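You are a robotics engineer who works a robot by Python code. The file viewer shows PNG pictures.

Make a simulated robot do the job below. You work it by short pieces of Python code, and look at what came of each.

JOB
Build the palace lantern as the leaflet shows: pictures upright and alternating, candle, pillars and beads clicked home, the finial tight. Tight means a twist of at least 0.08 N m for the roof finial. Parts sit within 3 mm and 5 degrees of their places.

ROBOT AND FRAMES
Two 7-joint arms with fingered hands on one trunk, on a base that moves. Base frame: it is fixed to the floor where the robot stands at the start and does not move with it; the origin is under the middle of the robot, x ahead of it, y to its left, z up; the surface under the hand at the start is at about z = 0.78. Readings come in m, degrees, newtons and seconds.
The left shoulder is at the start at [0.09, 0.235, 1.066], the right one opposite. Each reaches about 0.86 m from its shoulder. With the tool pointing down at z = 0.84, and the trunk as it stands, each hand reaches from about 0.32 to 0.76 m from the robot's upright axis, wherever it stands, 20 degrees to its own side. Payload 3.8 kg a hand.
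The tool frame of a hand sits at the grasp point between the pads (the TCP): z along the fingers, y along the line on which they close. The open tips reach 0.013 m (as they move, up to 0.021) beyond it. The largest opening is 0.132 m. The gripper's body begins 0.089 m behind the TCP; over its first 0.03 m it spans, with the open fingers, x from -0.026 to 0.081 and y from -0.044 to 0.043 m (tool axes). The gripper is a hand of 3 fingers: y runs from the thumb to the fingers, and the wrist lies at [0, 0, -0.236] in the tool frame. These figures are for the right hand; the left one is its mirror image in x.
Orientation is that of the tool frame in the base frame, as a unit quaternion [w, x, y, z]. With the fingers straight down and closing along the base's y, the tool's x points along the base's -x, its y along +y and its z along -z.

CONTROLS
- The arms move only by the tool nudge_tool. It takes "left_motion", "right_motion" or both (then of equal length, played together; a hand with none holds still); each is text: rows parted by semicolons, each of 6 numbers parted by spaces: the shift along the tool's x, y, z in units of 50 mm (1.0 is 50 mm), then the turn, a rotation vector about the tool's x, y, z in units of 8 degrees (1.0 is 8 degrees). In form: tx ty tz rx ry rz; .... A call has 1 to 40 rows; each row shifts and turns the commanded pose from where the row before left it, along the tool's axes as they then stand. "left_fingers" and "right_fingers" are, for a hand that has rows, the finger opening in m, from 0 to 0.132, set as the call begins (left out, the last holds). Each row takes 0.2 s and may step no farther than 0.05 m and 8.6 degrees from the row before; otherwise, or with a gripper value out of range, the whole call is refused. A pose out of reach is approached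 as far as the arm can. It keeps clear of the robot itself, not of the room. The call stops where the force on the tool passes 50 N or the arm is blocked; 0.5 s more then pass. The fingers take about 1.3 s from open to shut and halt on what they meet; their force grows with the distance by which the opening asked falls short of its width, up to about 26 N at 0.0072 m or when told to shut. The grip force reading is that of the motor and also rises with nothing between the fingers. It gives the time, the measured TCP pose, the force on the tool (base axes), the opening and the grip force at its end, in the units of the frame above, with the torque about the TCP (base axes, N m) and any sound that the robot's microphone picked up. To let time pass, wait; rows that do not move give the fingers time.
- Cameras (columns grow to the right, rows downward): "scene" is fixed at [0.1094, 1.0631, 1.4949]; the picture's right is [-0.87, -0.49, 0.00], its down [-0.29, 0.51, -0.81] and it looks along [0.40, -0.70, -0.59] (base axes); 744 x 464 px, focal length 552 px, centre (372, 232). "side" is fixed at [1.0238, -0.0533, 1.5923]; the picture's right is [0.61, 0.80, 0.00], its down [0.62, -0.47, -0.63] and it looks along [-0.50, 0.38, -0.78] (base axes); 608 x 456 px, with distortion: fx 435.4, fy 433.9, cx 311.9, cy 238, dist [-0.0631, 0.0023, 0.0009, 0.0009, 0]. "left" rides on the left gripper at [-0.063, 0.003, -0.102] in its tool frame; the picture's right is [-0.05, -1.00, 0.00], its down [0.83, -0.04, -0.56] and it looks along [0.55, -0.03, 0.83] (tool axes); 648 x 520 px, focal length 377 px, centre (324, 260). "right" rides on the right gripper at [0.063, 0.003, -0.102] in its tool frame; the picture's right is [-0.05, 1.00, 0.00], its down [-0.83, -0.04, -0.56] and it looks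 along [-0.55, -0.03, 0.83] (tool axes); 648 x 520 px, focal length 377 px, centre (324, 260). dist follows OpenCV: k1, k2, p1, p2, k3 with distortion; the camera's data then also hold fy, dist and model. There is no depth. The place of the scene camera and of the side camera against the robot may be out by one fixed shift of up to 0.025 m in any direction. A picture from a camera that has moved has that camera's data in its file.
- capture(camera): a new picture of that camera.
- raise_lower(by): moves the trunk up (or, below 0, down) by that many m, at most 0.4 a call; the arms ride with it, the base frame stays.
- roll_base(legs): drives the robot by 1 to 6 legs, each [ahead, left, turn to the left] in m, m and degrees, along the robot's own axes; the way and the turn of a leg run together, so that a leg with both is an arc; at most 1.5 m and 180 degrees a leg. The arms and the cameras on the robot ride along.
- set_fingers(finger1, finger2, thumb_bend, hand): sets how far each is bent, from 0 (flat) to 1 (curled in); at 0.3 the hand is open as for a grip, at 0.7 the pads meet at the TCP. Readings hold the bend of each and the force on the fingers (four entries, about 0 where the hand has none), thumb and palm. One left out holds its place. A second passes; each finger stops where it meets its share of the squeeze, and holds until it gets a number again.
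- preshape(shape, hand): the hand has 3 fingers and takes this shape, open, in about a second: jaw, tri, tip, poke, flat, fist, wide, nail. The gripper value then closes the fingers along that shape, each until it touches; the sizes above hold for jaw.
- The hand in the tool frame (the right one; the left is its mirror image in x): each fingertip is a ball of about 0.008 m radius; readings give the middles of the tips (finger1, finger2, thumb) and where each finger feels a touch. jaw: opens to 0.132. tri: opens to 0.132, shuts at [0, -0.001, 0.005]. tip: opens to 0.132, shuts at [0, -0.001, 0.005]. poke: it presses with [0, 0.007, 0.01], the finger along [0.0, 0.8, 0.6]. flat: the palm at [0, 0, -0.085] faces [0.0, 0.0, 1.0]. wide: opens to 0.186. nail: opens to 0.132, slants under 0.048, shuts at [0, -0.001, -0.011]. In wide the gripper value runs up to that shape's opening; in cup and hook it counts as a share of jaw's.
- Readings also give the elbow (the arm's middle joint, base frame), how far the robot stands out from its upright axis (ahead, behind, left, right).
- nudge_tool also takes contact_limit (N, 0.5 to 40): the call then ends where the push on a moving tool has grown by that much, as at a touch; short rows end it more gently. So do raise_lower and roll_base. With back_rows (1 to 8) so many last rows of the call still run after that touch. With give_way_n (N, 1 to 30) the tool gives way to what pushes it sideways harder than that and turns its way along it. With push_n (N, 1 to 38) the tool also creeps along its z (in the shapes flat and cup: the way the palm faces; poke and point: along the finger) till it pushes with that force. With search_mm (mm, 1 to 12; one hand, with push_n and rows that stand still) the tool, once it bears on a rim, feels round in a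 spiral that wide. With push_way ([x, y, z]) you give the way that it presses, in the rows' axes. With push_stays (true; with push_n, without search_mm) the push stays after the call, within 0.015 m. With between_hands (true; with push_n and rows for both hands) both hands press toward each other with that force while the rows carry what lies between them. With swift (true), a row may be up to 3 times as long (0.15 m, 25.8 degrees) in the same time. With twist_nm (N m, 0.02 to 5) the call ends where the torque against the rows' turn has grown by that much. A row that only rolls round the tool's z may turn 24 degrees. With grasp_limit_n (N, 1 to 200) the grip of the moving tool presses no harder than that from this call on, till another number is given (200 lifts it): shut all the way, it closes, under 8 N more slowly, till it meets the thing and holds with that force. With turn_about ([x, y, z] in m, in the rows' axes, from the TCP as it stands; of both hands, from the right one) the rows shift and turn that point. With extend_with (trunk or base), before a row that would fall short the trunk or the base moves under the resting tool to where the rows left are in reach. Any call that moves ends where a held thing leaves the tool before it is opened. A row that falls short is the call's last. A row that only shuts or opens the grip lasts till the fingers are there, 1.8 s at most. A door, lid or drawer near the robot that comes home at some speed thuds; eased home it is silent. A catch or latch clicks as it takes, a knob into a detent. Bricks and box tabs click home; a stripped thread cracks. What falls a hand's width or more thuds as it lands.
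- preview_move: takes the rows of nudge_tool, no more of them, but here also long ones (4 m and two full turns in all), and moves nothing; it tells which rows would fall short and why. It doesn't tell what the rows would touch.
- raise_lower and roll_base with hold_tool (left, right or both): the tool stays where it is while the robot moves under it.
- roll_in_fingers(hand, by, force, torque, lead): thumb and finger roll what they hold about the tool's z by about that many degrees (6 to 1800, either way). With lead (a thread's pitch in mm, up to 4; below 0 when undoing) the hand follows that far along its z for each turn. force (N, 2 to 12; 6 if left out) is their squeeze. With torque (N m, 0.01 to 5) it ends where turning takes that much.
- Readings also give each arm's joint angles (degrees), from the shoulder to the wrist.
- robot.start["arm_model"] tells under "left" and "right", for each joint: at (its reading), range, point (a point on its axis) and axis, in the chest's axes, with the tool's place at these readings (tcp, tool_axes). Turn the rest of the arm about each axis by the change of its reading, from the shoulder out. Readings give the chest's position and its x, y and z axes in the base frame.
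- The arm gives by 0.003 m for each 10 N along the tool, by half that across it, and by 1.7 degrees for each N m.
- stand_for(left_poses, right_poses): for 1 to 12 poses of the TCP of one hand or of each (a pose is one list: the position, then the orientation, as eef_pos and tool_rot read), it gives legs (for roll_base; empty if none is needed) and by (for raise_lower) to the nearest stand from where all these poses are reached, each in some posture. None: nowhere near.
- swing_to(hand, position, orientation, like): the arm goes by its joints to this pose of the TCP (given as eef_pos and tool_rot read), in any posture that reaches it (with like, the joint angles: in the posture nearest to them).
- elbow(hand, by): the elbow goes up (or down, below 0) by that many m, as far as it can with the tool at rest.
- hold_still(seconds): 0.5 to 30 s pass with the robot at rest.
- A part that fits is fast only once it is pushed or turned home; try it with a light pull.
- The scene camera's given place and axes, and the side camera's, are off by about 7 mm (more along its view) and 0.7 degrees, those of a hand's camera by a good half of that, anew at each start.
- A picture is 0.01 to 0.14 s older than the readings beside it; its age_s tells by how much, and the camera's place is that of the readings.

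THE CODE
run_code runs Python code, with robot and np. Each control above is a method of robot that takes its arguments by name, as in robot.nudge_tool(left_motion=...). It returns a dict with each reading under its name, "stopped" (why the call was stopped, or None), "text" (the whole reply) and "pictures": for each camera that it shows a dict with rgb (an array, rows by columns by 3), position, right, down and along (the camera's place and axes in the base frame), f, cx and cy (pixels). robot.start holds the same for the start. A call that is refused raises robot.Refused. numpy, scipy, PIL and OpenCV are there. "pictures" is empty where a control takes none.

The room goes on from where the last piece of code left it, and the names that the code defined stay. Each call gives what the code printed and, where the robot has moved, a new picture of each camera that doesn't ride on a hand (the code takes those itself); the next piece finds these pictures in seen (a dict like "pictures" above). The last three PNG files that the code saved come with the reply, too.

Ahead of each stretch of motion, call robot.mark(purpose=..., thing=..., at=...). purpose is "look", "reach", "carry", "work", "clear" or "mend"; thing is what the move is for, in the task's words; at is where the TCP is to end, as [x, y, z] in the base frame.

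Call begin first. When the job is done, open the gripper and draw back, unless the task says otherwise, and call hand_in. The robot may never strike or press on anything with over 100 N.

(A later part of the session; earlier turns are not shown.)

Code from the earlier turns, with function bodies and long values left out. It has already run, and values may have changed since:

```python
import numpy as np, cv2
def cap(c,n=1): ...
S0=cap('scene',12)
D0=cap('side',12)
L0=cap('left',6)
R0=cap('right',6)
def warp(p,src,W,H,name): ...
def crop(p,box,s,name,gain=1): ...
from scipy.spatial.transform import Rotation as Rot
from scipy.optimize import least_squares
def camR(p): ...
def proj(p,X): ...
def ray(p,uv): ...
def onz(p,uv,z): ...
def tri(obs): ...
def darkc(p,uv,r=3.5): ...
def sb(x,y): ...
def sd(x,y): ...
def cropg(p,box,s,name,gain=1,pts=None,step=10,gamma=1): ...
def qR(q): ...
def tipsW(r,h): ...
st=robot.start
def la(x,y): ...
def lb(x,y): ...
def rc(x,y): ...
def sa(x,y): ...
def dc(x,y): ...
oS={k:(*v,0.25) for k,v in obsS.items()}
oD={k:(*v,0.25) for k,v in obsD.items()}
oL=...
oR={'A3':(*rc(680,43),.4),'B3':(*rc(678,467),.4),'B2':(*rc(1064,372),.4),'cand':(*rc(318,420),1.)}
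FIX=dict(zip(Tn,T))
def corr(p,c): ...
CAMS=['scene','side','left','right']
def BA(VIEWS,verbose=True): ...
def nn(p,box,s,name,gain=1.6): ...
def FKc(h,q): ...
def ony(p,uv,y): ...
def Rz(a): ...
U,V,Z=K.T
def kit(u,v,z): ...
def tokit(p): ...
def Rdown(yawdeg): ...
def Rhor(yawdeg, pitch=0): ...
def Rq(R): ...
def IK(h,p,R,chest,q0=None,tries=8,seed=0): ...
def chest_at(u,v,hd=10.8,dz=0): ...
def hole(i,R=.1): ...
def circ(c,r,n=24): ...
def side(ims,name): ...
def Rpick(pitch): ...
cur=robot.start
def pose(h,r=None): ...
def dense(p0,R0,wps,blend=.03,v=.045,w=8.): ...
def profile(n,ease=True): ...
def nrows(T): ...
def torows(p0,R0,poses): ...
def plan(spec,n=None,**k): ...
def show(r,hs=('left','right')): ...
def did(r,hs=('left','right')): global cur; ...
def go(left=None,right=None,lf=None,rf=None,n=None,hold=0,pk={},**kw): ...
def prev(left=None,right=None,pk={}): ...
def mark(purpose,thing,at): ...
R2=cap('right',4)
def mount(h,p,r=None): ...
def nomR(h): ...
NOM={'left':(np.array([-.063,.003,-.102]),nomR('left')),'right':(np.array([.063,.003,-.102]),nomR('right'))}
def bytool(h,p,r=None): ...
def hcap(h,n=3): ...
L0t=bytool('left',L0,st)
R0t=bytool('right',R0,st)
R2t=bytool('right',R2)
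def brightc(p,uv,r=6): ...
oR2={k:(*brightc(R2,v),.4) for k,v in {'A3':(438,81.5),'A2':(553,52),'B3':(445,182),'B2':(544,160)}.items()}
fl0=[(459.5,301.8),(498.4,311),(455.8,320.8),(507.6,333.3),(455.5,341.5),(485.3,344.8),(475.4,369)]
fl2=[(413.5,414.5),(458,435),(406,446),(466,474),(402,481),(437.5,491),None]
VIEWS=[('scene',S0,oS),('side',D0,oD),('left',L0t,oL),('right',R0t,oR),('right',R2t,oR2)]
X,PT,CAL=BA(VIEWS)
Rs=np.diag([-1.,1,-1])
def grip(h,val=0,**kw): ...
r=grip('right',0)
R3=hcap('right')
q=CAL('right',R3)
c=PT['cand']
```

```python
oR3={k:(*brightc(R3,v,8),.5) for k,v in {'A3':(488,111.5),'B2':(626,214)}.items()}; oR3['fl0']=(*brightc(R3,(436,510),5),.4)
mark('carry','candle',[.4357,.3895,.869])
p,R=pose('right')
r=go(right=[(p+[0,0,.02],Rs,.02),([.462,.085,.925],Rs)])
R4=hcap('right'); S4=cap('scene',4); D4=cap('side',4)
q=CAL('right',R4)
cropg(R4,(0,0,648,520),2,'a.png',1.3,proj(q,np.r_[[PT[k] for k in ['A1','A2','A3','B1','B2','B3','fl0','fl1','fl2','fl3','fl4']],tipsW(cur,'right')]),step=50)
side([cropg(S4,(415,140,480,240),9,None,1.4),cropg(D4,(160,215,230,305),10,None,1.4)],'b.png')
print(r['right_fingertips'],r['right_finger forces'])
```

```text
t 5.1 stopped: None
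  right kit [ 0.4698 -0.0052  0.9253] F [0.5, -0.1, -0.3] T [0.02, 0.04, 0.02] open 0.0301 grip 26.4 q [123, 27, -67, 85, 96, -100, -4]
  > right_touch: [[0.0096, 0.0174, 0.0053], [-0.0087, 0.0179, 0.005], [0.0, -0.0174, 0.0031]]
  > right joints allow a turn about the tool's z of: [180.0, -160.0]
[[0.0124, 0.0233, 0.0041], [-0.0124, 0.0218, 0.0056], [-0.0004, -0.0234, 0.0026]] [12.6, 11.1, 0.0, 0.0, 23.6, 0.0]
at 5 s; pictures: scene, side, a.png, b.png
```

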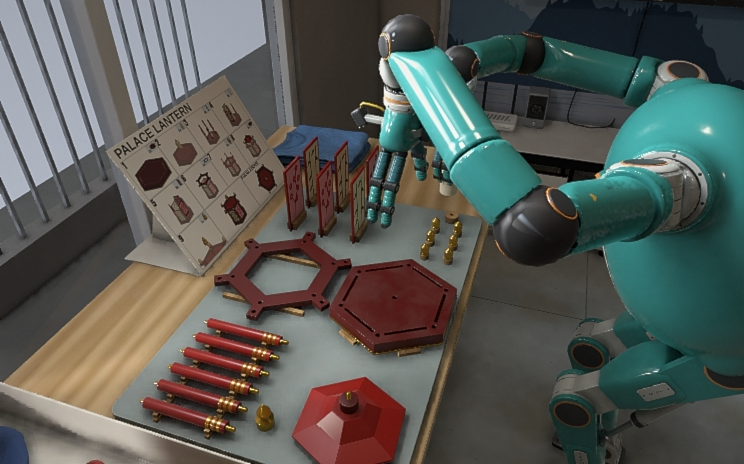

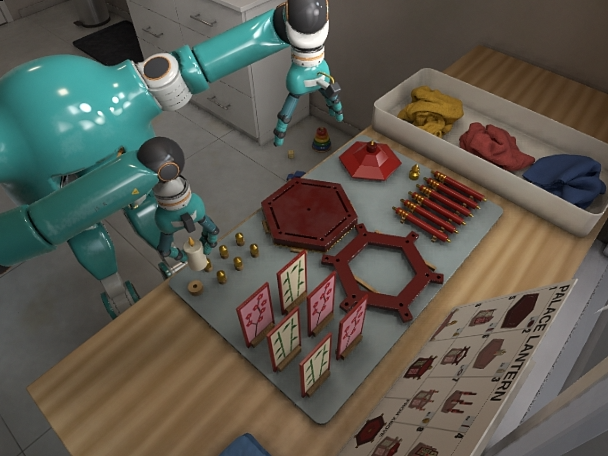

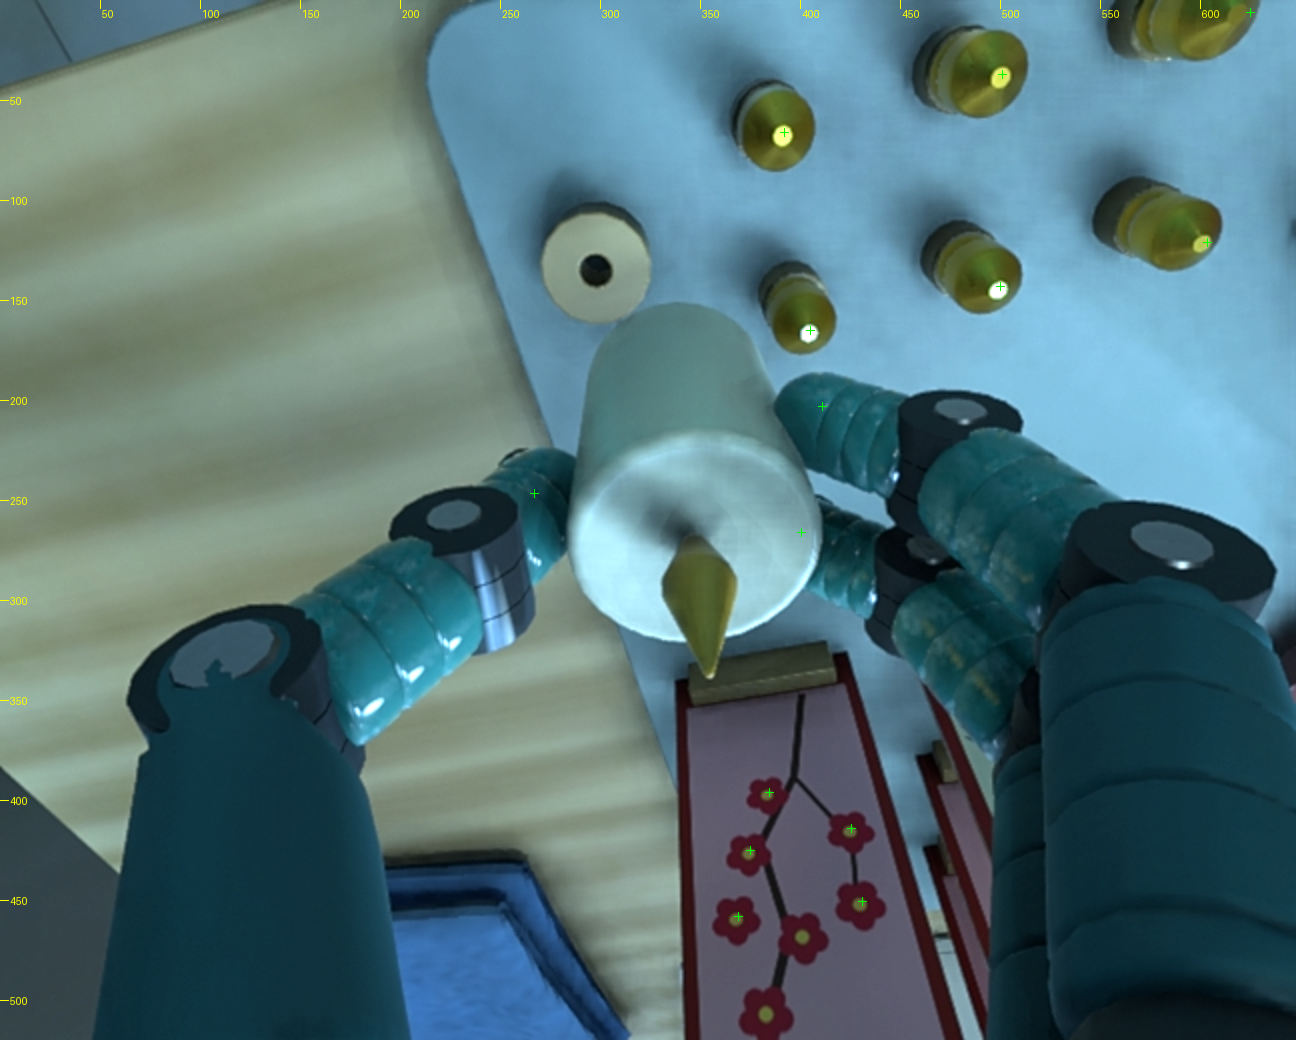

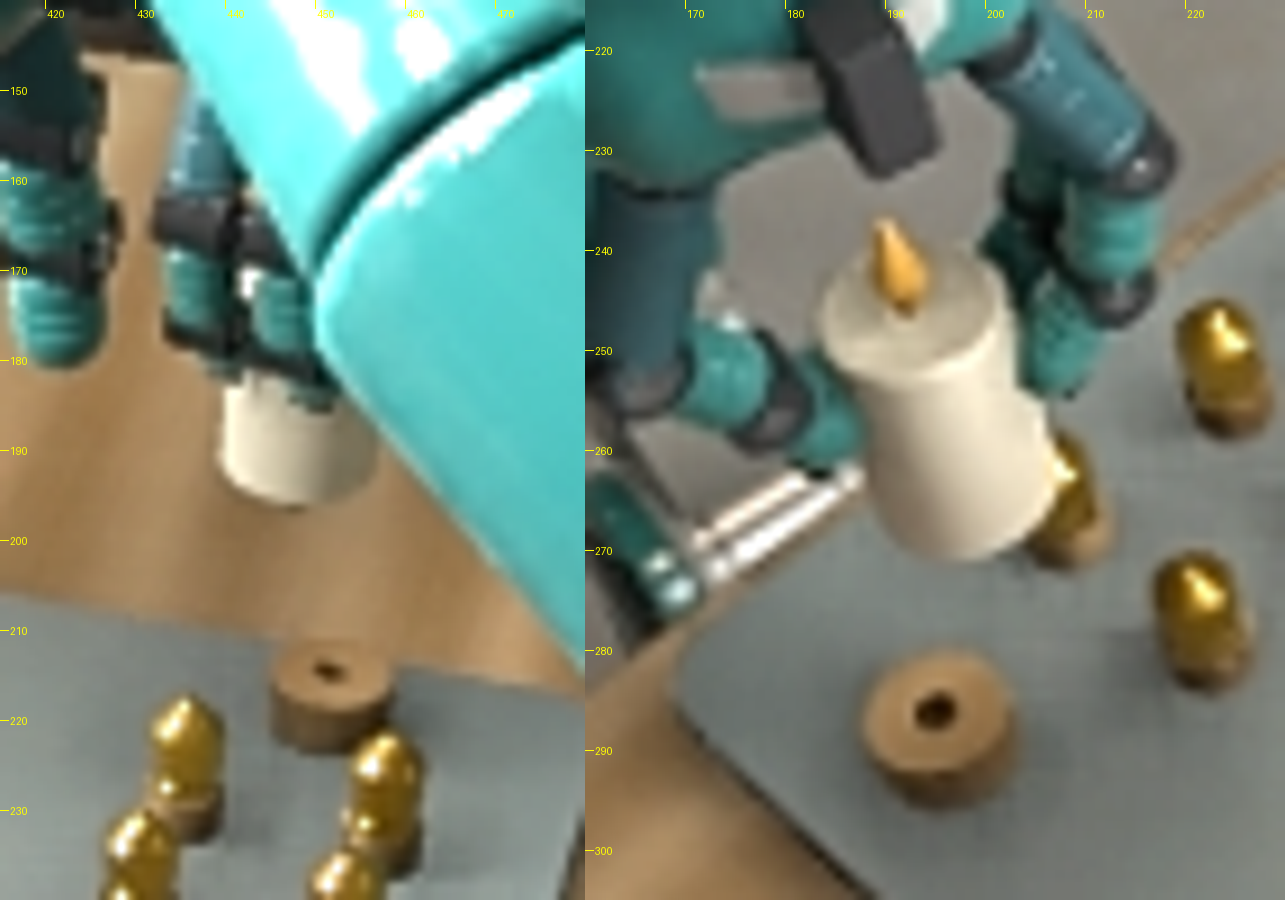

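```python
tgt=kit(.09,.27,0)[:2]; x0,y0,h0=cur['robot x, y, heading']; th=np.radians(10.8-h0)
d=(Rz(-np.radians(h0)-th/2)@np.r_[tgt-[x0,y0],0])[:2]/np.sinc(th/2/np.pi); print(tgt,d)
mark('carry','candle',kit(.553,.358,.925))
r=did(robot.roll_base(legs=[[float(d[0]),float(d[1]),float(np.degrees(th))]]))
print(r['robot x, y, heading'],r['chest position'],r['chest axes'])
R5=hcap('right'); L5=hcap('left')
cropg(R5,(0,0,648,520),2,'a.png',1.6,proj(CAL('right',R5),np.array([PT[k] for k in PT if k[0] in 'bre' and len(k)==2])),step=50)
cropg(L5,(0,0,648,520),2,'b.png',1.3,proj(CAL('left',L5),np.array([PT[k] for k in ['k0','k1','k2','k5','stud','fin','b0','b1','b2']])),step=50)
```

```text
[0.0378 0.2821] [0.066  0.2804]
t 8.5 stopped: None
  left kit [0.5149 0.6741 1.0569] F [-0.7, 0.7, -0.1] T [-0.02, 0.01, -0.03] open 0.1318 grip 0.1 q [104, 102, -43, 102, -68, 116, -55]
  right kit [0.5534 0.3546 0.9244] F [0.3, 0.3, -0.6] T [-0.03, 0.0, 0.0] open 0.0302 grip 26.6 q [123, 27, -67, 85, 95, -100, -4]
  > right_touch: [[0.0095, 0.0184, 0.0047], [-0.0087, 0.0179, 0.0053], [0.0003, -0.0172, 0.0053]]
[0.0364, 0.2848, 11.0] [0.0827, 0.2925, 1.0613] [[0.8673, 0.1647, -0.4698], [-0.1867, 0.9824, -0.0003], [0.4615, 0.0879, 0.8828]]
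at 8 s; pictures: scene, side, a.png, b.png
```

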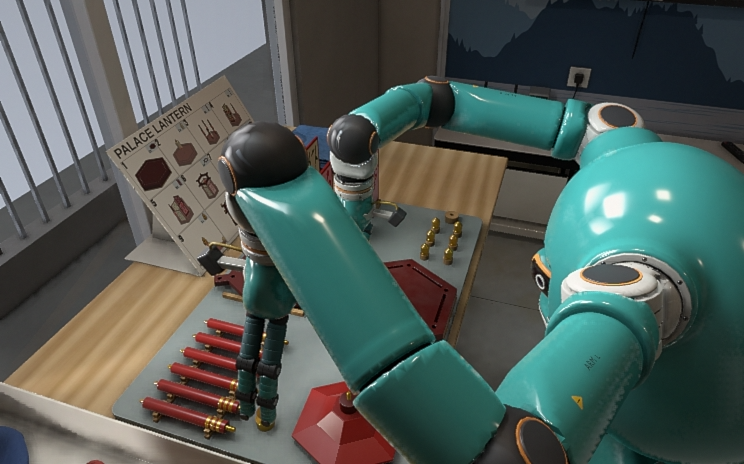

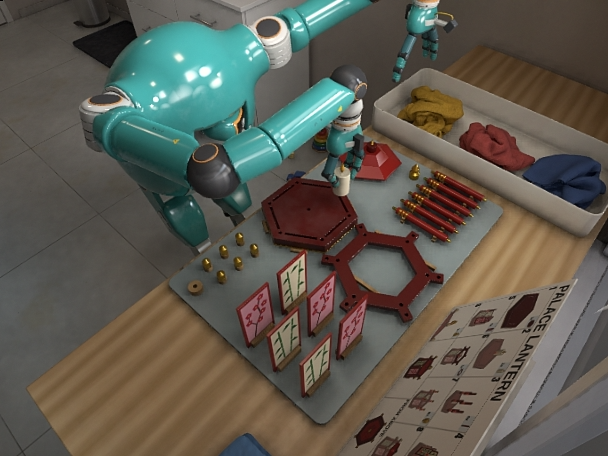

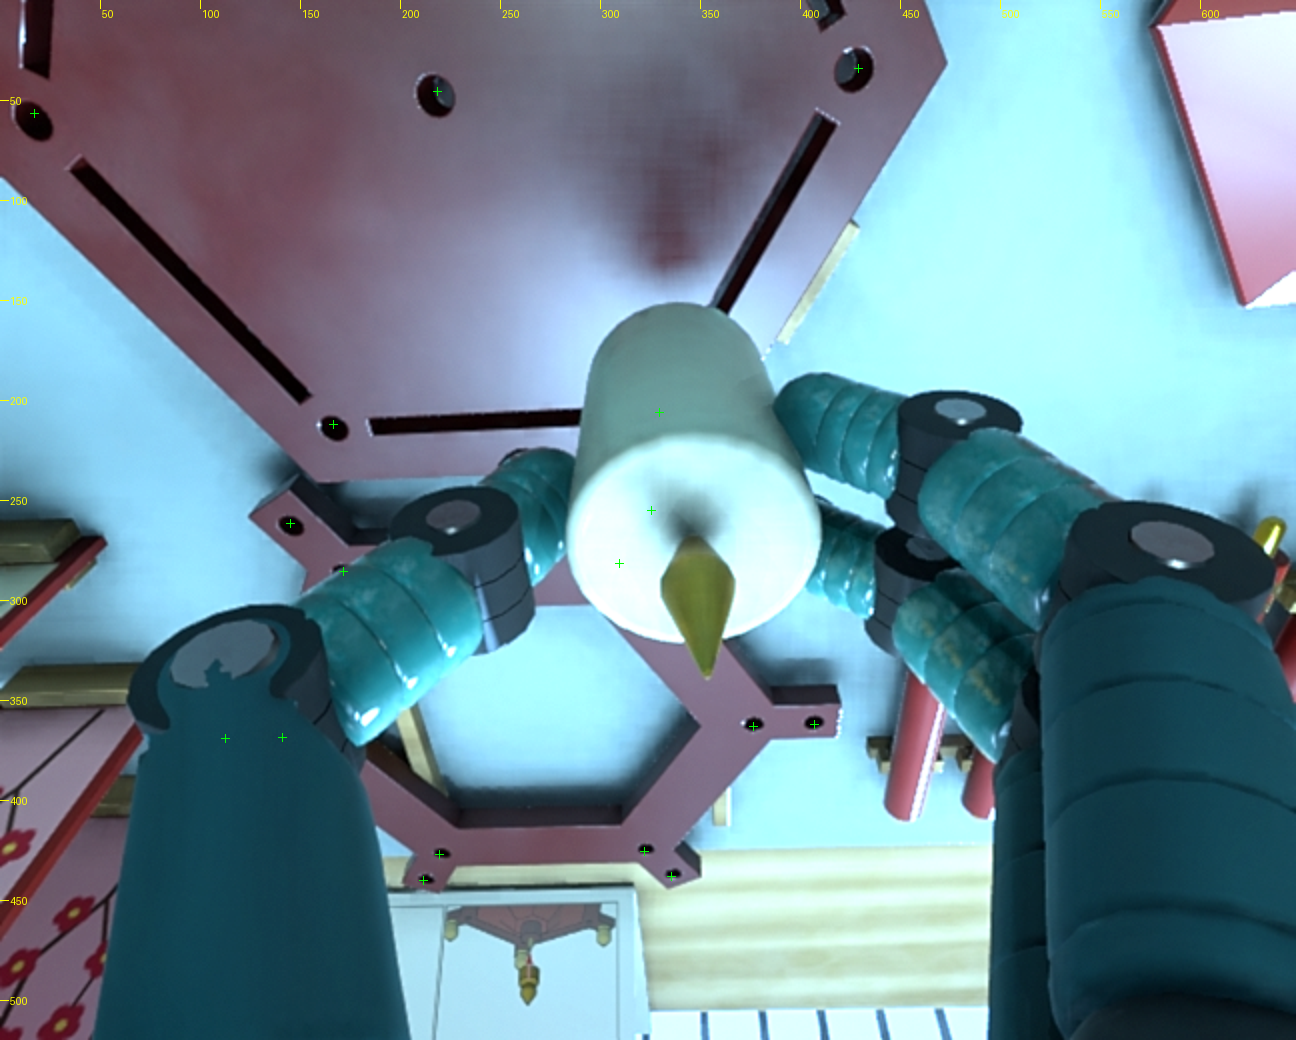

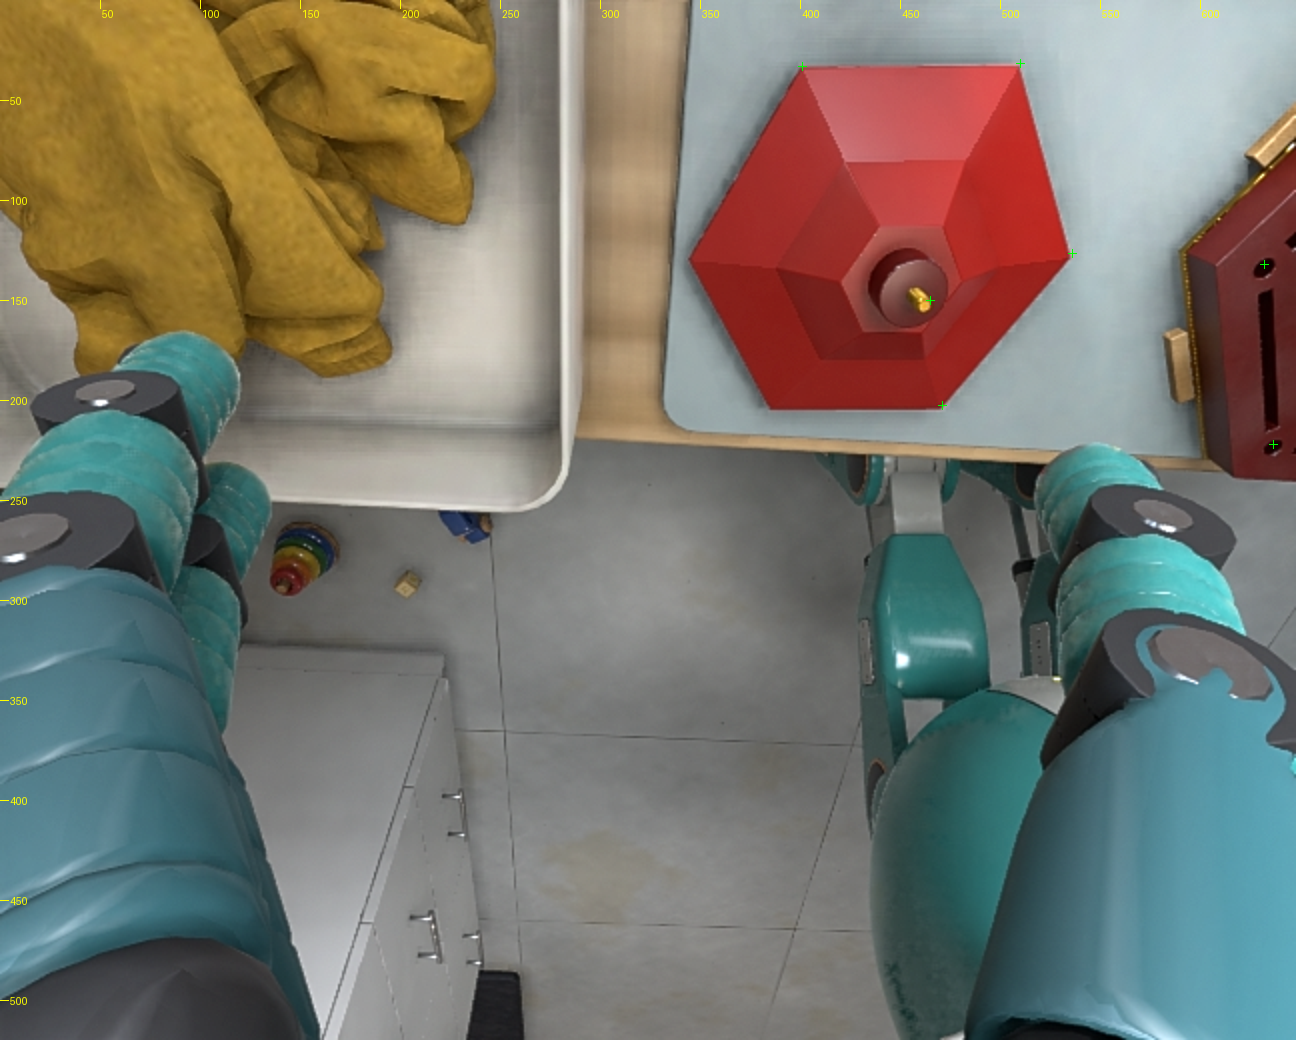

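```python
from scipy.ndimage import map_coordinates, gaussian_filter1d
def samp(g,uv): return map_coordinates(g,[uv[...,1]-.5,uv[...,0]-.5],order=1,mode='nearest')
def chan(p,w): return p['rgb'].astype(float)@np.array(w,float)
def fitcirc(q,c,r,g,sign=1,span=.0018,n=40,it=3,ret=False):
    # edge of a horizontal circle; sign=+1: brighter outside
    c=np.array(c,float); a=np.linspace(0,2*np.pi,n,endpoint=False); D=np.c_[np.cos(a),np.sin(a),0*a]
    for k in range(it):
        s=np.linspace(-span,span,41); Pp=c+D[:,None,:]*(r+s)[None,:,None]
        uv=proj(q,Pp.reshape(-1,3)).reshape(n,-1,2); I=samp(g,uv); G=gaussian_filter1d(I,1.5,axis=1,order=1)*sign
        j=G.argmax(1); E=Pp[np.arange(n),j]; w=G.max(1); w=np.clip(w/np.median(w),0,1)
        f=least_squares(lambda x:(np.hypot(E[:,0]-x[0],E[:,1]-x[1])-x[2])*w*1e3,[c[0],c[1],r],loss='cauchy',f_scale=.2)
        c[:2]=f.x[:2]; r=f.x[2]; span=max(span*.7,.001)
    return c,r,np.median(np.abs(f.fun))
def holeobs(h,p,names,sig=.4):
    q=CAL(h,p); g=chan(p,[1,0,0]); g=np.log(g+10); o={}
    for k in names:
        c,r,e=fitcirc(q,PT[k],.0044,g,span=.0028); print(k,((c-PT[k])*1e3).round(1),round(r*1e3,2),round(e,2)); o[k]=(*proj(q,c)[0],sig)
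    return o
oR5=holeobs('right',R5,['bc','b1','b4','b5','e3','r1','e1','r0','e0','r5','e5'])
oL5=holeobs('left',L5,['b1','b2'])
oL5.update({'k0':(535,129,.8),'k1':(510.5,32.5,.6),'k2':(401,34,.6),'k5':(471,204,.6),'stud':(461.8,152.5,.8)})
oR4={k:(*brightc(R4,v),.4) for k,v in {'A3':(391,68),'A2':(500.5,39),'B3':(404.5,166.5),'B2':(499,145),'B1':(601,122)}.items()}
for i,b in enumerate([(383.5,397.5),(425,416),(374.5,427),(430,452.5),(368,459.5),(401,468.5)]): oR4[f'fl{i}']=(*brightc(R4,b,4.5),.3)
VIEWS+= [('right',R3,oR3),('right',R4,oR4),('right',R5,oR5),('left',L5,oL5)]
def BA(VIEWS,verbose=True,sp=.0003,sr=.06):
    names=sorted({k for _,_,o in VIEWS for k in o if k not in FIX and not (k[0] in 'bre' and len(k)==2)})
    NV=len(VIEWS); o0=37+3*len(names)
    def pts(x):
        P=dict(FIX)
        bx,by,bz,ba,R,rx,ry,rz,ra,Re=x[27:37]
        P['bc']=np.array([bx,by,bz])
        for i in range(6):
            a=ba+i*np.pi/3; P[f'b{i}']=np.array([bx+R*np.cos(a),by+R*np.sin(a),bz])
            a=ra+i*np.pi/3; P[f'r{i}']=np.array([rx+R*np.cos(a),ry+R*np.sin(a),rz]); P[f'e{i}']=np.array([rx+Re*np.cos(a),ry+Re*np.sin(a),rz])
        for i,n in enumerate(names): P[n]=x[37+3*i:40+3*i]
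        return P
    def cam(x,c,p):
        i=CAMS.index(c); q=corr(p,x[6*i:6*i+6])
        if i<2: q['position']=q['position']+x[24:27]
        return q
    def res(x,det=False):
        P=pts(x); out=[]
        for j,(c,p,o) in enumerate(VIEWS):
            q=cam(x,c,p); d=x[o0+6*j:o0+6*j+6]
            if c in ('left','right'): q=corr(q,d)
            out.append(d/np.r_[[sp]*3,[np.radians(sr)]*3])
            ks=list(o); O=np.array([o[k] for k in ks])
            e=proj(q,np.array([P[k] for k in ks]))-O[:,:2]
            if det: print(j,c,{k:tuple(np.round(v,1).tolist()) for k,v in zip(ks,e) if np.abs(v).max()>0.8},'rms',np.sqrt((e**2).mean()).round(2),(camR(q)@d[:3]*1e3).round(2),np.degrees(d[3:]).round(2))
            out.append((e/O[:,2:]).ravel())
        for i in range(4):
            s=1 if i<2 else .55
            out.append(x[6*i:6*i+3]/(s*np.array([.004,.004,.007]))); out.append(x[6*i+3:6*i+6]/(s*np.radians(.5)))
        out.append(x[24:27]/.015)
        bz=[P[k][2] for k in ['A1','A2','A3','B1','B2','B3']]; out.append((np.array(bz)-np.mean(bz))/.0001)
        bz=[P[k][2] for k in ['k0','k1','k2','k5']]; out.append((np.array(bz)-np.mean(bz))/.0001)
        return np.concatenate(out)
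    x0=np.r_[X[:37],np.concatenate([PT[n] if n in PT else tri([(CAL(c,p),o[n][:2]) for c,p,o in VIEWS if n in o])[0] for n in names]),np.zeros(6*NV)]
    s=least_squares(res,x0,loss='soft_l1',f_scale=2,x_scale=.001,max_nfev=30); x=s.x
    if verbose:
        res(x,True)
        for i,c in enumerate(CAMS): print(c,(x[6*i:6*i+3]*1e3).round(1),np.degrees(x[6*i+3:6*i+6]).round(2))
        print('shift',x[24:27].round(4),'base',x[27:30].round(4),np.degrees(x[30]).round(2),x[31].round(4),'ring',x[32:35].round(4),np.degrees(x[35]).round(2),x[36].round(4))
    return x,pts(x),(lambda c,p,x=x: cam(x,c,p))
X,PT,CAL=BA(VIEWS)
for p in (R0t,R2t,R3,R4,R5,L0t,L5):
    print(p['h'],((p['raw'][0]-p['position'])*1e3).round(1),np.degrees(Rot.from_matrix(p['raw'][1]@camR(p).T).as_rotvec()).round(2))
```

```text
bc [ 1.1 -0.5  0. ] 4.33 0.06
b1 [ 0.5 -0.9  0. ] 4.33 0.08
b4 [ 1.9 -0.7  0. ] 4.12 0.07
b5 [1.3 0.3 0. ] 3.81 0.09
e3 [1.  0.1 0. ] 3.65 0.12
r1 [-1.1 -0.2  0. ] 3.23 0.12
e1 [-1.2 -0.4  0. ] 3.26 0.09
r0 [-2.1  0.4  0. ] 2.76 0.15
e0 [-2.7  0.7  0. ] 2.84 0.36
r5 [-1.5  1.3  0. ] 2.83 0.2
e5 [-1.1  1.4  0. ] 2.81 0.18
b1 [-1.4 -0.8  0. ] 3.94 0.17
b2 [-1.5 -0.8  0. ] 4.08 0.28
0 scene {'A1': (-0.9, 0.8)} rms 0.26 [0. 0. 0.] [0. 0. 0.]
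1 side {'A1': (1.0, -0.7)} rms 0.27 [-0.  0. -0.] [-0.  0.  0.]
2 left {'A2': (-0.2, 1.6)} rms 0.46 [-0.11  0.09  0.08] [-0.02 -0.02  0.01]
3 right {} rms 0.24 [-0.07 -0.09  0.01] [ 0.03 -0.02  0.01]
4 right {} rms 0.12 [0.32 0.08 0.23] [-0.05  0.02  0.05]
5 right {'B2': (-0.7, -1.7)} rms 0.77 [-0.09 -0.4  -0.4 ] [ 0.   -0.07 -0.04]
6 right {} rms 0.09 [-0.04  0.39 -0.02] [ 0.02  0.06 -0.01]
7 right {} rms 0.13 [-0.09 -0.06  0.19] [-0.   -0.01 -0.01]
8 left {'stud': (1.1, -0.3)} rms 0.37 [ 0.11 -0.06 -0.05] [ 0.02  0.02 -0.02]
scene [ 3.4 -2.5 -3.9] [0.28 0.05 0.32]
side [3.4 1.1 3.4] [ 0.15 -0.12  0.22]
left [-0.7  1.5 -2.5] [ 0.07  0.03 -0.2 ]
right [-3.4 -0.7 -3. ] [-0.02 -0.39 -0.02]
shift [-0.0059  0.0071  0.0182] base [0.4358 0.3894 0.8217] 40.67 0.0999 ring [0.6697 0.4161 0.8137] 40.66 0.1248
right [-0.5 -0.6 -0.4] [-0.02  0.06  0.01]
right [ 0.6 -1.3  0. ] [-0.03 -0.1  -0.07]
right [ 0.4 -2.2 -0.1] [-0.1  -0.04 -0.05]
right [0.  0.3 0.1] [-0.08  0.02  0.03]
right [-0.1 -1.6 -0.2] [ 0.07 -0.1   0.06]
left [-2.4  1.5 -1.3] [0.   0.08 0.04]
left [-1.4  1.2 -0.2] [-0.12 -0.05 -0.05]
at 8 s; pictures: none, as the robot has not moved
```

```python
def unit(v): v=np.asarray(v,float); return v/np.linalg.norm(v)
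def perp(a):
    e=unit(np.cross(a,[1,0,0] if abs(a[0])<.8 else [0,1,0])); return e,np.cross(a,e)
def cyl_sil(q,A,B,r,ts):
    a=unit(B-A); P=[];Tn=[]
    for t in ts:
        c=A+(B-A)*t; w=q['position']-c; w=w-a*(w@a); d=np.linalg.norm(w); w/=d; s=np.cross(a,w); k=r/d
        for sg in (1,-1): P.append(c+r*(k*w+sg*np.sqrt(1-k*k)*s)); Tn.append(a)
    return np.array(P),np.array(Tn)
def arc(q,c,a,r,angs):
    w=q['position']-c; w=unit(w-a*(w@a)); s=np.cross(a,w); t=np.radians(np.asarray(angs))[:,None]
    return c+r*(np.cos(t)*w+np.sin(t)*s), -np.sin(t)*w+np.cos(t)*s
def seg(A,B,ts): A=np.asarray(A);B=np.asarray(B); return A+np.outer(ts,B-A),np.tile(unit(B-A),(len(ts),1))
def cat(*l): return np.concatenate([a for a,b in l]),np.concatenate([b for a,b in l])
def edgefit(views,model,x0,sig,extra=None,ws=(6,4,2.5,2),feat=None,name=None,box=None,gain=1.4,fs=.4):
    # views: calibrated pictures; model(x,i,q)->points,tangents
    x=np.array(x0,float); x0=x.copy(); sig=np.array(sig,float)
    G=[(feat(q) if feat else np.sqrt(q['rgb'].astype(float)+4)*8) for q in views]
    for w in ws:
        E=[]
        for i,q in enumerate(views):
            P,Tn=model(x,i,q); uv=proj(q,P); t=proj(q,P+Tn*1e-4)-uv; t/=np.linalg.norm(t,axis=1)[:,None]; n=np.c_[-t[:,1],t[:,0]]
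            s=np.arange(-w-1,w+1.01,.125); Q=uv[:,None]+n[:,None]*s[None,:,None]
            g=G[i] if G[i].ndim==3 else G[i][:,:,None]
            m=0
            for c in range(g.shape[2]):
                I=sum(samp(g[:,:,c],Q+t[:,None]*o) for o in (-1,0,1))/3; m=m+gaussian_filter1d(I,5,axis=1,order=1,mode='nearest')**2
            m=np.sqrt(m)*8; mm=m*np.exp(-.5*(s/(1.3*w))**2)*(np.abs(s)<=w); j=mm.argmax(1); k=np.arange(len(j))
            H,W=g.shape[:2]; ok=(uv[:,0]>2)&(uv[:,0]<W-2)&(uv[:,1]>2)&(uv[:,1]<H-2)
            E.append((Q[k,j],n,np.clip(m[k,j]/8,0,1)*ok))
        def f(x):
            o=[((proj(q,model(x,i,q)[0])-E[i][0])*E[i][1]).sum(1)*E[i][2] for i,q in enumerate(views)]
            o.append((x-x0)/sig*.3)
            if extra: o.append(extra(x))
            return np.concatenate(o)
        s_=least_squares(f,x,loss='cauchy',f_scale=fs*max(1,w/2.5),x_scale=sig); x=s_.x
    try: sd_=np.sqrt(np.diag(np.linalg.inv(s_.jac.T@s_.jac)))*.5
    except Exception: sd_=None
    if name:
        ims=[]
        for i,q in enumerate(views):
            uv=proj(q,model(x,i,q)[0]); H,W=q['rgb'].shape[:2]; lo=np.maximum(uv.min(0)-15,0).astype(int); hi=np.minimum(uv.max(0)+15,[W,H]).astype(int)
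            s=min(800/(hi[1]-lo[1]),1600/len(views)/(hi[0]-lo[0]),12); ims.append(cropg(q,(*lo.tolist(),*hi.tolist()),s,None,gain,uv,step=20))
        side(ims,name)
    return x,sd_,np.median(np.abs(s_.fun))
q4=CAL('right',R4); q2=CAL('right',R2t); pt,Rt=R4['tool']
def cmodel(x,i,q):
    r,L=x[5],x[6]
    if i==1: top=np.array([x[7],x[8],x[9]]); a=Z; bot=top-a*L
    else: top=pt+Rt@x[:3]; a=-Rt@unit([x[3],x[4],1]); bot=top-a*L
    if i==2: return cat(arc(q,bot,a,r,np.linspace(-75,75,9)),cyl_sil(q,bot,top,r,[.1,.2,.3,.4]),arc(q,top-a*.001,a,r,np.linspace(120,240,5)))
    return cat(arc(q,top-a*.001,a,r,np.linspace(100,260,14)),arc(q,bot,a,r,np.linspace(-70,70,14)),cyl_sil(q,bot,top,r,[.05,.15,.25,.35,.45,.8,.9]))
def cextra(x):
    top=pt+Rt@x[:3]; a=-Rt@unit([x[3],x[4],1]); t2=np.array([x[7],x[8],x[9]])
    return np.r_[(proj(q4,top+a*x[10])[0]-[354.7,340])*2,(proj(q2,t2+Z*x[10])[0]-[334.5,220])*2]
x,sd_,e=edgefit([q4,q2,CAL('side',D4)],cmodel,[0,.003,-.0126,0,-.04,.0182,.06,*PT['cand'],.027],[.002,.002,.0005,.05,.05,.001,.003,.001,.001,.0003,.003],cextra,name='a.png')
print(x,sd_,e); xc=x
ax=unit([x[3],x[4],1]); print('tilt deg',np.degrees(x[3:5]),'bottom',x[:3]+ax*x[6],'peg tip',x[:3]+ax*(x[6]+.012))
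qq=CAL('right',R3); pt3,Rt3=R3['tool']
def onplane_tool(q,uv,xv):
    p_,R_=q['tool']; o=(q['position']-p_)@R_; d=ray(q,uv)@R_; return o+d*(xv-o[0])/d[0]
for n,uv,xv in [('f1 dist',(480,205),.021),('f1 mid',(587,272),.0225),('th dist',(226,257),.0095),('th mid',(112,326),.0115)]: print(n,onplane_tool(qq,uv,xv))
```

```text
[ 0.0004  0.0023 -0.0148 -0.0173 -0.0202  0.0189  0.0579  0.4564  0.0632  0.8669  0.0266] [0.0003 0.     0.0004 0.0051 0.0014 0.0001 0.0006 0.0003 0.0001 0.0007 0.0002] 0.12614963864103426
tilt deg [-0.9936 -1.1593] bottom [-0.0006  0.0012  0.0431] peg tip [-0.0008  0.0009  0.0551]
f1 dist [ 0.021   0.037  -0.0151]
f1 mid [ 0.0225  0.0453 -0.0475]
th dist [ 0.0095 -0.0313 -0.0167]
th mid [ 0.0115 -0.0491 -0.0452]
at 8 s; pictures: a.png
```

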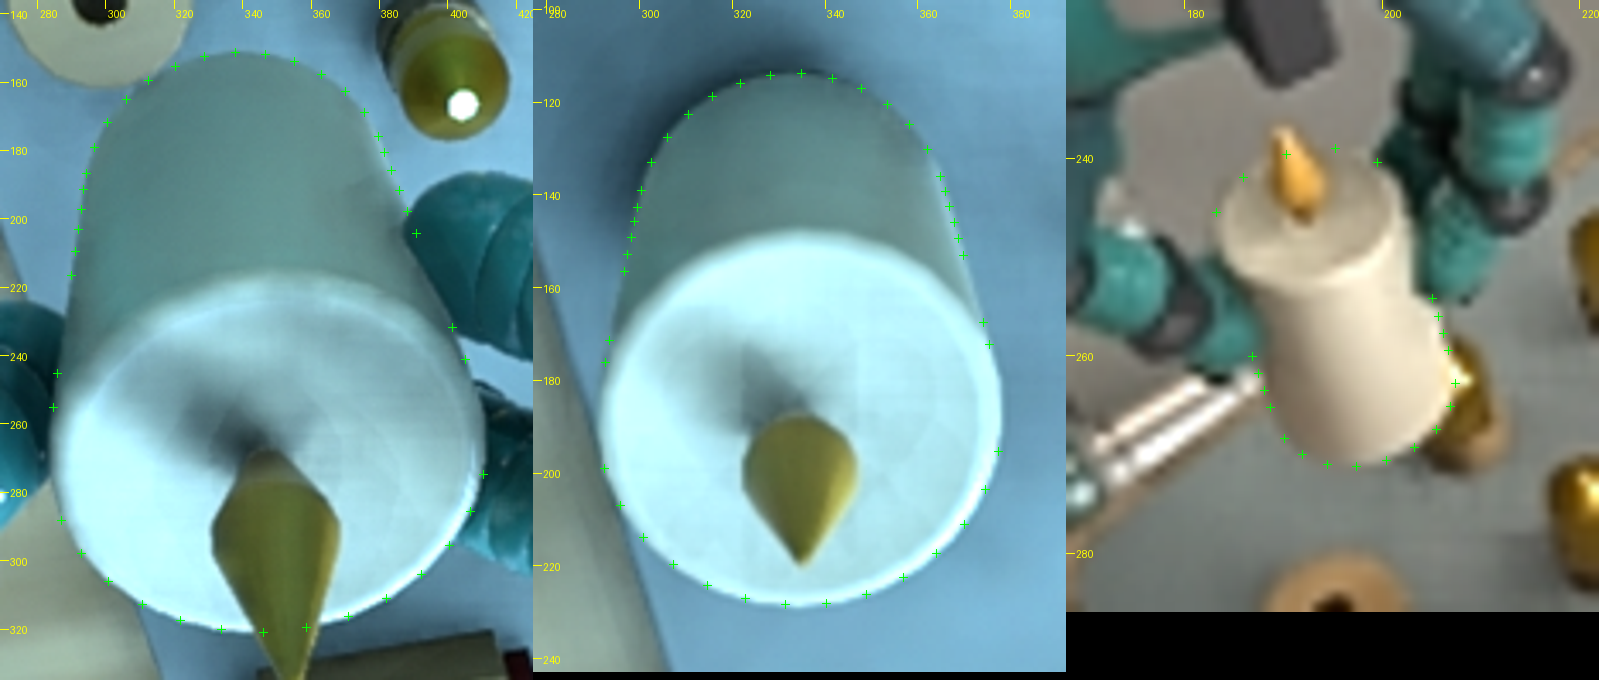

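```python
def align(R,a_tool,a_world):
    a=R@unit(a_tool); b=unit(a_world); c=np.cross(a,b); s=np.linalg.norm(c)
    return R if s<1e-9 else Rot.from_rotvec(c/s*np.arctan2(s,a@b)).as_matrix()@R
Rcd=align(Rdown(0),ax,-Z); botT=xc[:3]+ax*xc[6]
seat=PT['bc']-Rcd@botT; print(seat)
mark('carry','candle',seat)
r=go(right=[(seat+[0,0,.035],Rcd),(seat+[0,0,.018],Rcd,.02)],pk=dict(blend=.012))
R6=hcap('right'); print((pose('right')[0]-seat).round(4))
oR6=holeobs('right',R6,['bc']) if False else None
q=CAL('right',R6); pt,Rt=pose('right')
cropg(R6,(0,0,648,520),2,'a.png',1.6,proj(q,np.r_[[PT[k] for k in PT if k[0] in 'bre' and len(k)==2],circ(pt+Rt@botT,xc[5])]),step=50)
D6=cap('side',3); cropg(D6,(270,160,350,240),10,'b.png',1.5,proj(CAL('side',D6),np.r_[[PT['bc']],circ(pt+Rt@botT,xc[5])]))
```

```text
[0.4363 0.3874 0.8648]
t 9.6 stopped: None
  right kit [0.5027 0.3006 0.8822] F [0.2, -0.1, -0.4] T [0.01, 0.0, 0.02] open 0.0302 grip 26.1 q [115, 37, -66, 107, 94, -96, 6]
  > right_touch: [[0.0096, 0.018, 0.0048], [-0.009, 0.0181, 0.0051], [-0.0002, -0.0167, 0.0037]]
  > right joints allow a turn about the tool's z of: [170.0, -170.0]
[0.0012 0.0021 0.0174]
at 10 s; pictures: scene, side, a.png, b.png
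```

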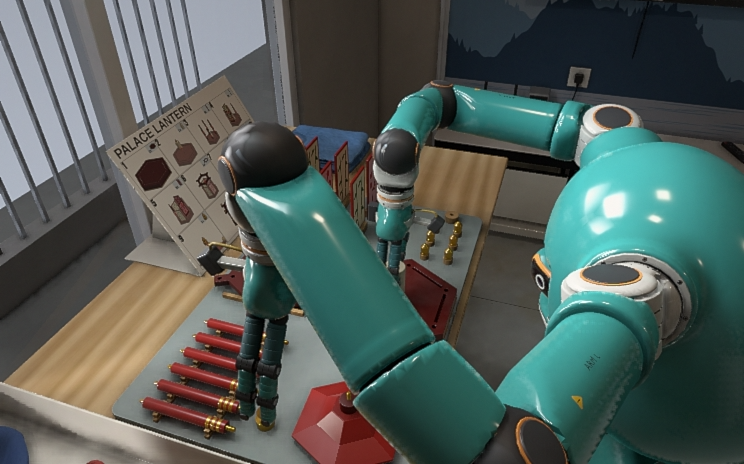

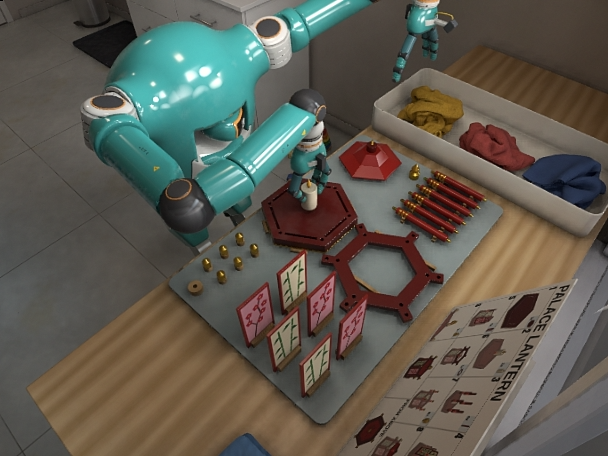

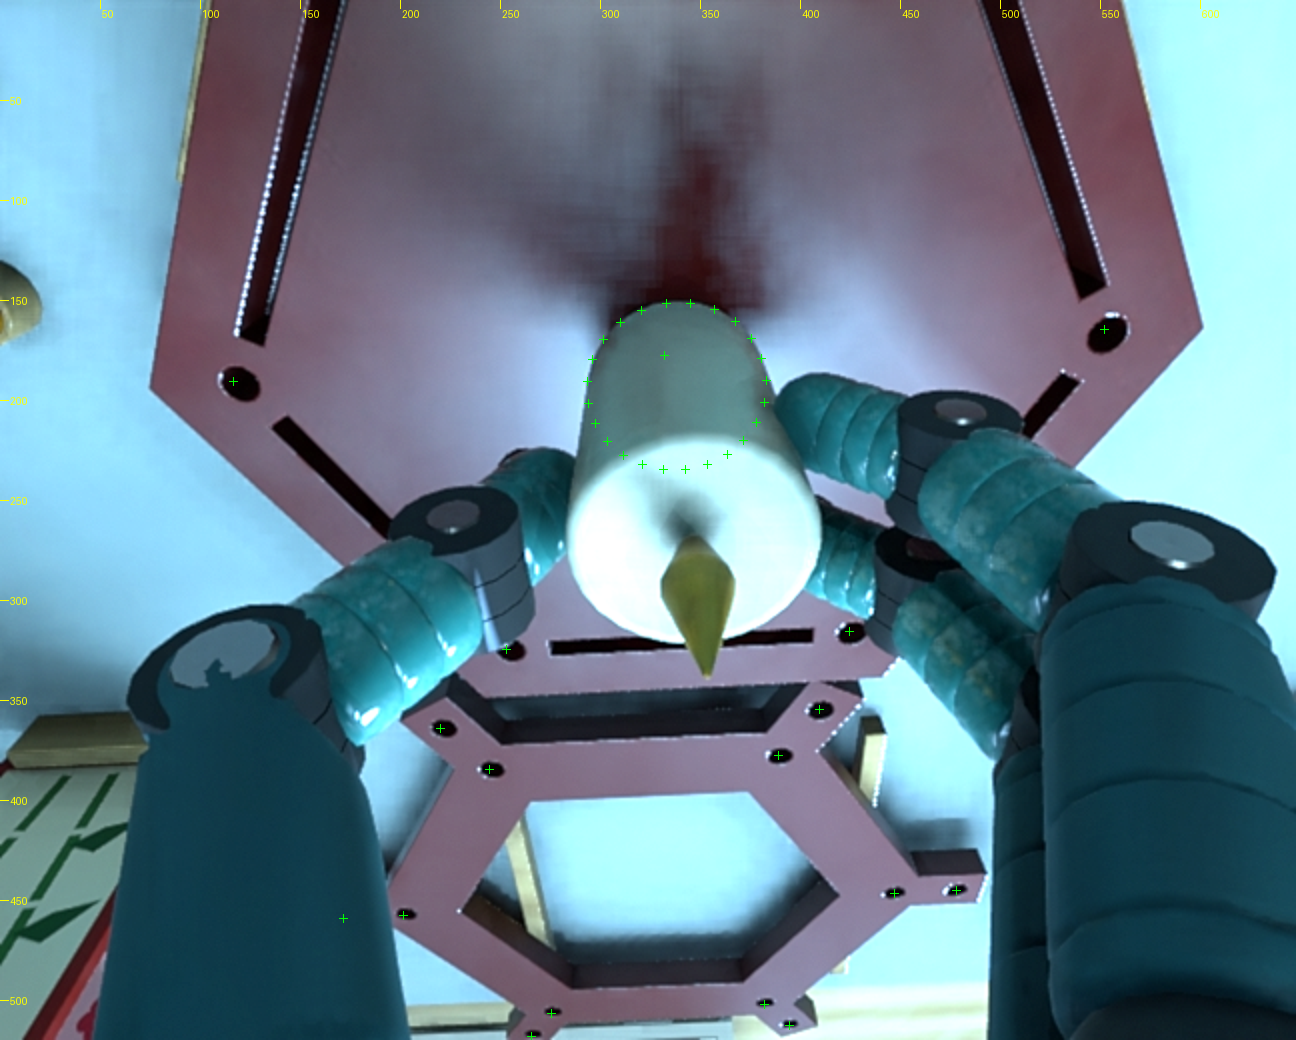

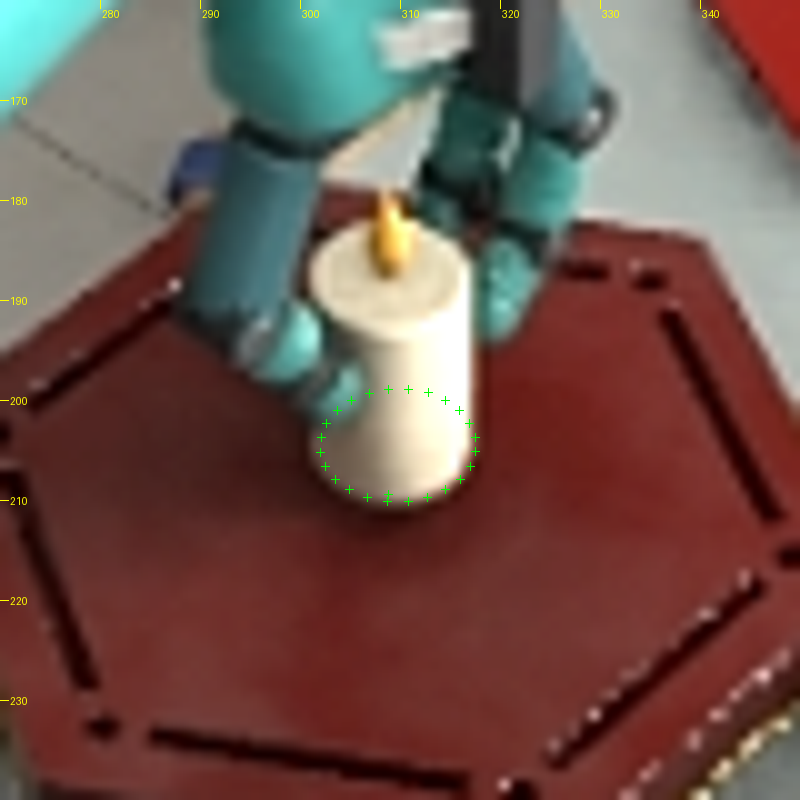

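```python
def offs(h,p,names,r0=.0043,span=.0025):
    q=CAL(h,p); g=np.log(chan(p,[1,0,0])+10); o=[]
    for k in names:
        c,r,e=fitcirc(q,PT[k],r0,g,span=span); o.append(c-PT[k]); print(' ',k,((c-PT[k])*1e3).round(2),round(r*1e3,2),round(e,2))
    return np.mean(o,0)
print(((R6['raw'][0]-R6['position'])*1e3).round(1))
off=offs('right',R6,['b1','b4'])
pt,Rt=pose('right'); print('rot err',np.degrees(Rot.from_matrix(Rt@Rcd.T).as_rotvec()))
tg=PT['bc']+off-Rt@botT; print('to go',tg-pt)
mark('work','candle',seat)
r=go(right=[(tg+[0,0,.014],Rt,.005),(tg+[0,0,-.001],Rt,.004)],pk=dict(blend=.002),contact_limit=5)
print(pose('right')[0]-tg)
```

```text
[-1.1 -1.4  0.4]
  b1 [1.04 1.3  0.  ] 4.05 0.06
  b4 [0.59 1.45 0.  ] 3.99 0.09
rot err [ 0.0788  0.0563 -0.1315]
to go [-0.0004 -0.0008 -0.0174]
t 11.2 stopped: None | heard: snap
  right kit [0.5022 0.2991 0.8667] F [0.0, -0.4, 4.3] T [-0.03, -0.01, -0.01] open 0.0303 grip 26.0 q [113, 37, -67, 108, 92, -95, 6]
  > right_touch: [[0.01, 0.018, 0.0049], [-0.0097, 0.0181, 0.0054], [-0.0003, -0.0178, 0.004]]
  > right joints allow a turn about the tool's z of: [170.0, -170.0]
  > heard: snap
[ 0.0002 -0.0008  0.0019]
at 11 s; pictures: scene, side
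```

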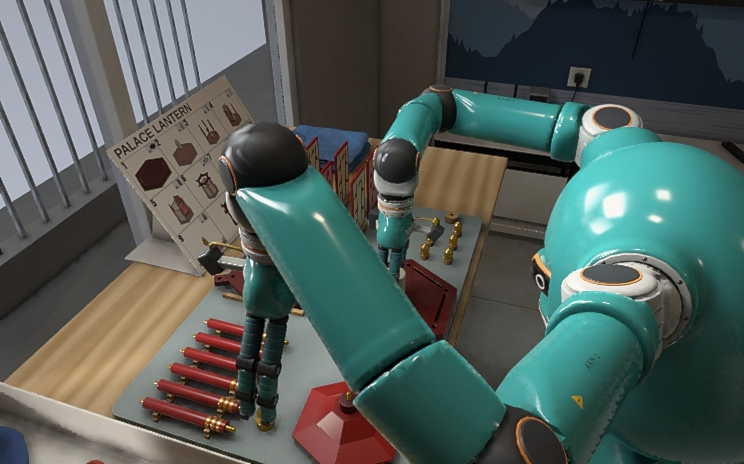

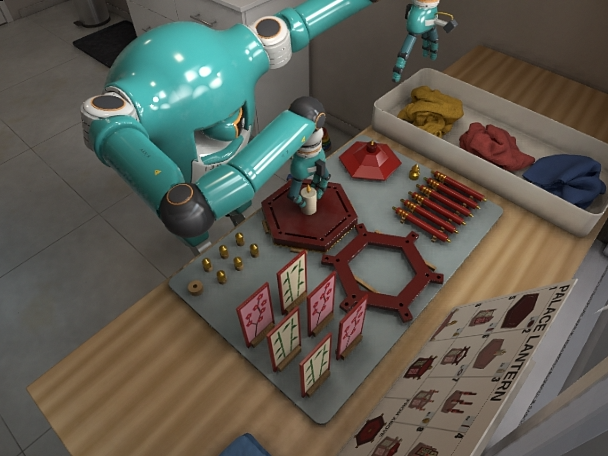

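```python
def rel(h,d,n=1,hold=0,**kw):
    pt,Rt=pose(h); v=Rt.T@np.array(d,float)/n/.05
    rows=[' '.join(f'{x:.5f}' for x in np.r_[v,0,0,0])]*n+['0 0 0 0 0 0']*hold
    return did(robot.nudge_tool(**{h+'_motion':'; '.join(rows)},**kw),[h])
r=rel('right',[0,0,-.002],2,contact_limit=10)
r=rel('right',[0,0,.0042],3,hold=2)
```

```text
t 11.8 stopped: None
  right kit [0.5023 0.2992 0.8665] F [0.6, -0.4, 6.6] T [-0.02, 0.03, -0.01] open 0.0304 grip 25.6 q [113, 37, -67, 108, 92, -95, 6]
  > right_touch: [[0.0108, 0.018, 0.005], [-0.0096, 0.0182, 0.005], [0.0005, -0.017, 0.0041]]
  > right joints allow a turn about the tool's z of: [170.0, -170.0]
t 13.1 stopped: None
  right kit [0.5023 0.2992 0.8668] F [0.6, 0.0, 0.2] T [-0.04, -0.02, 0.01] open 0.0303 grip 25.7 q [113, 37, -67, 108, 92, -95, 6]
  > left_mean force: [0.09, -0.14, -0.07]
  > right_mean force: [0.59, 0.33, 0.7]
  > right_touch: [[0.0103, 0.0182, 0.0055], [-0.0089, 0.0179, 0.0046], [-0.0002, -0.017, 0.0046]]
  > right joints allow a turn about the tool's z of: [170.0, -170.0]
at 13 s; pictures: scene, side
```

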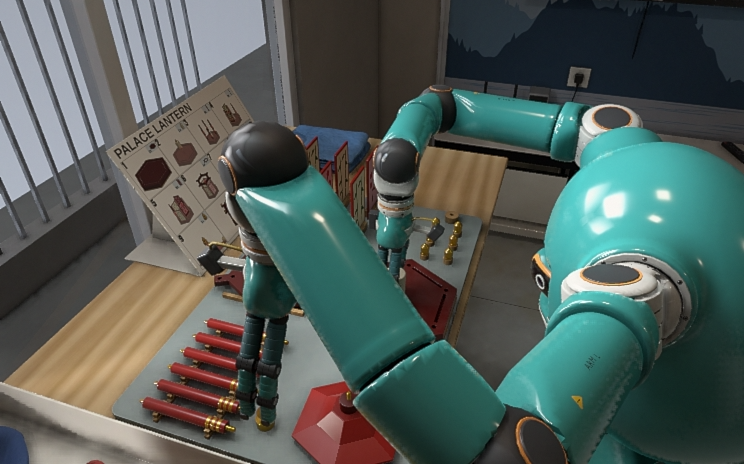

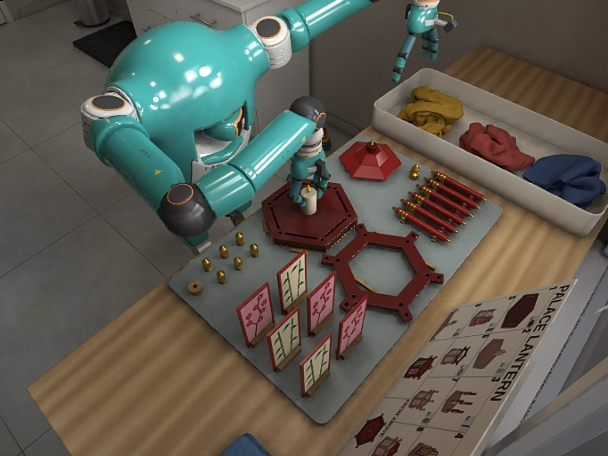

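```python
r=rel('right',[0,0,.0016],1,hold=2)
```

```text
t 13.8 stopped: None
  right kit [0.5022 0.2991 0.867 ] F [-0.1, 1.7, -2.7] T [-0.01, 0.02, -0.01] open 0.0301 grip 26.2 q [113, 37, -67, 108, 92, -95, 6]
  > left_mean force: [-0.32, 0.16, -0.22]
  > right_mean force: [0.89, 1.91, -2.67]
  > right_touch: [[0.0105, 0.0177, 0.005], [-0.0093, 0.0188, 0.0051], [0.0003, -0.0166, 0.0041]]
  > right joints allow a turn about the tool's z of: [170.0, -170.0]
at 14 s; pictures: scene, side
```

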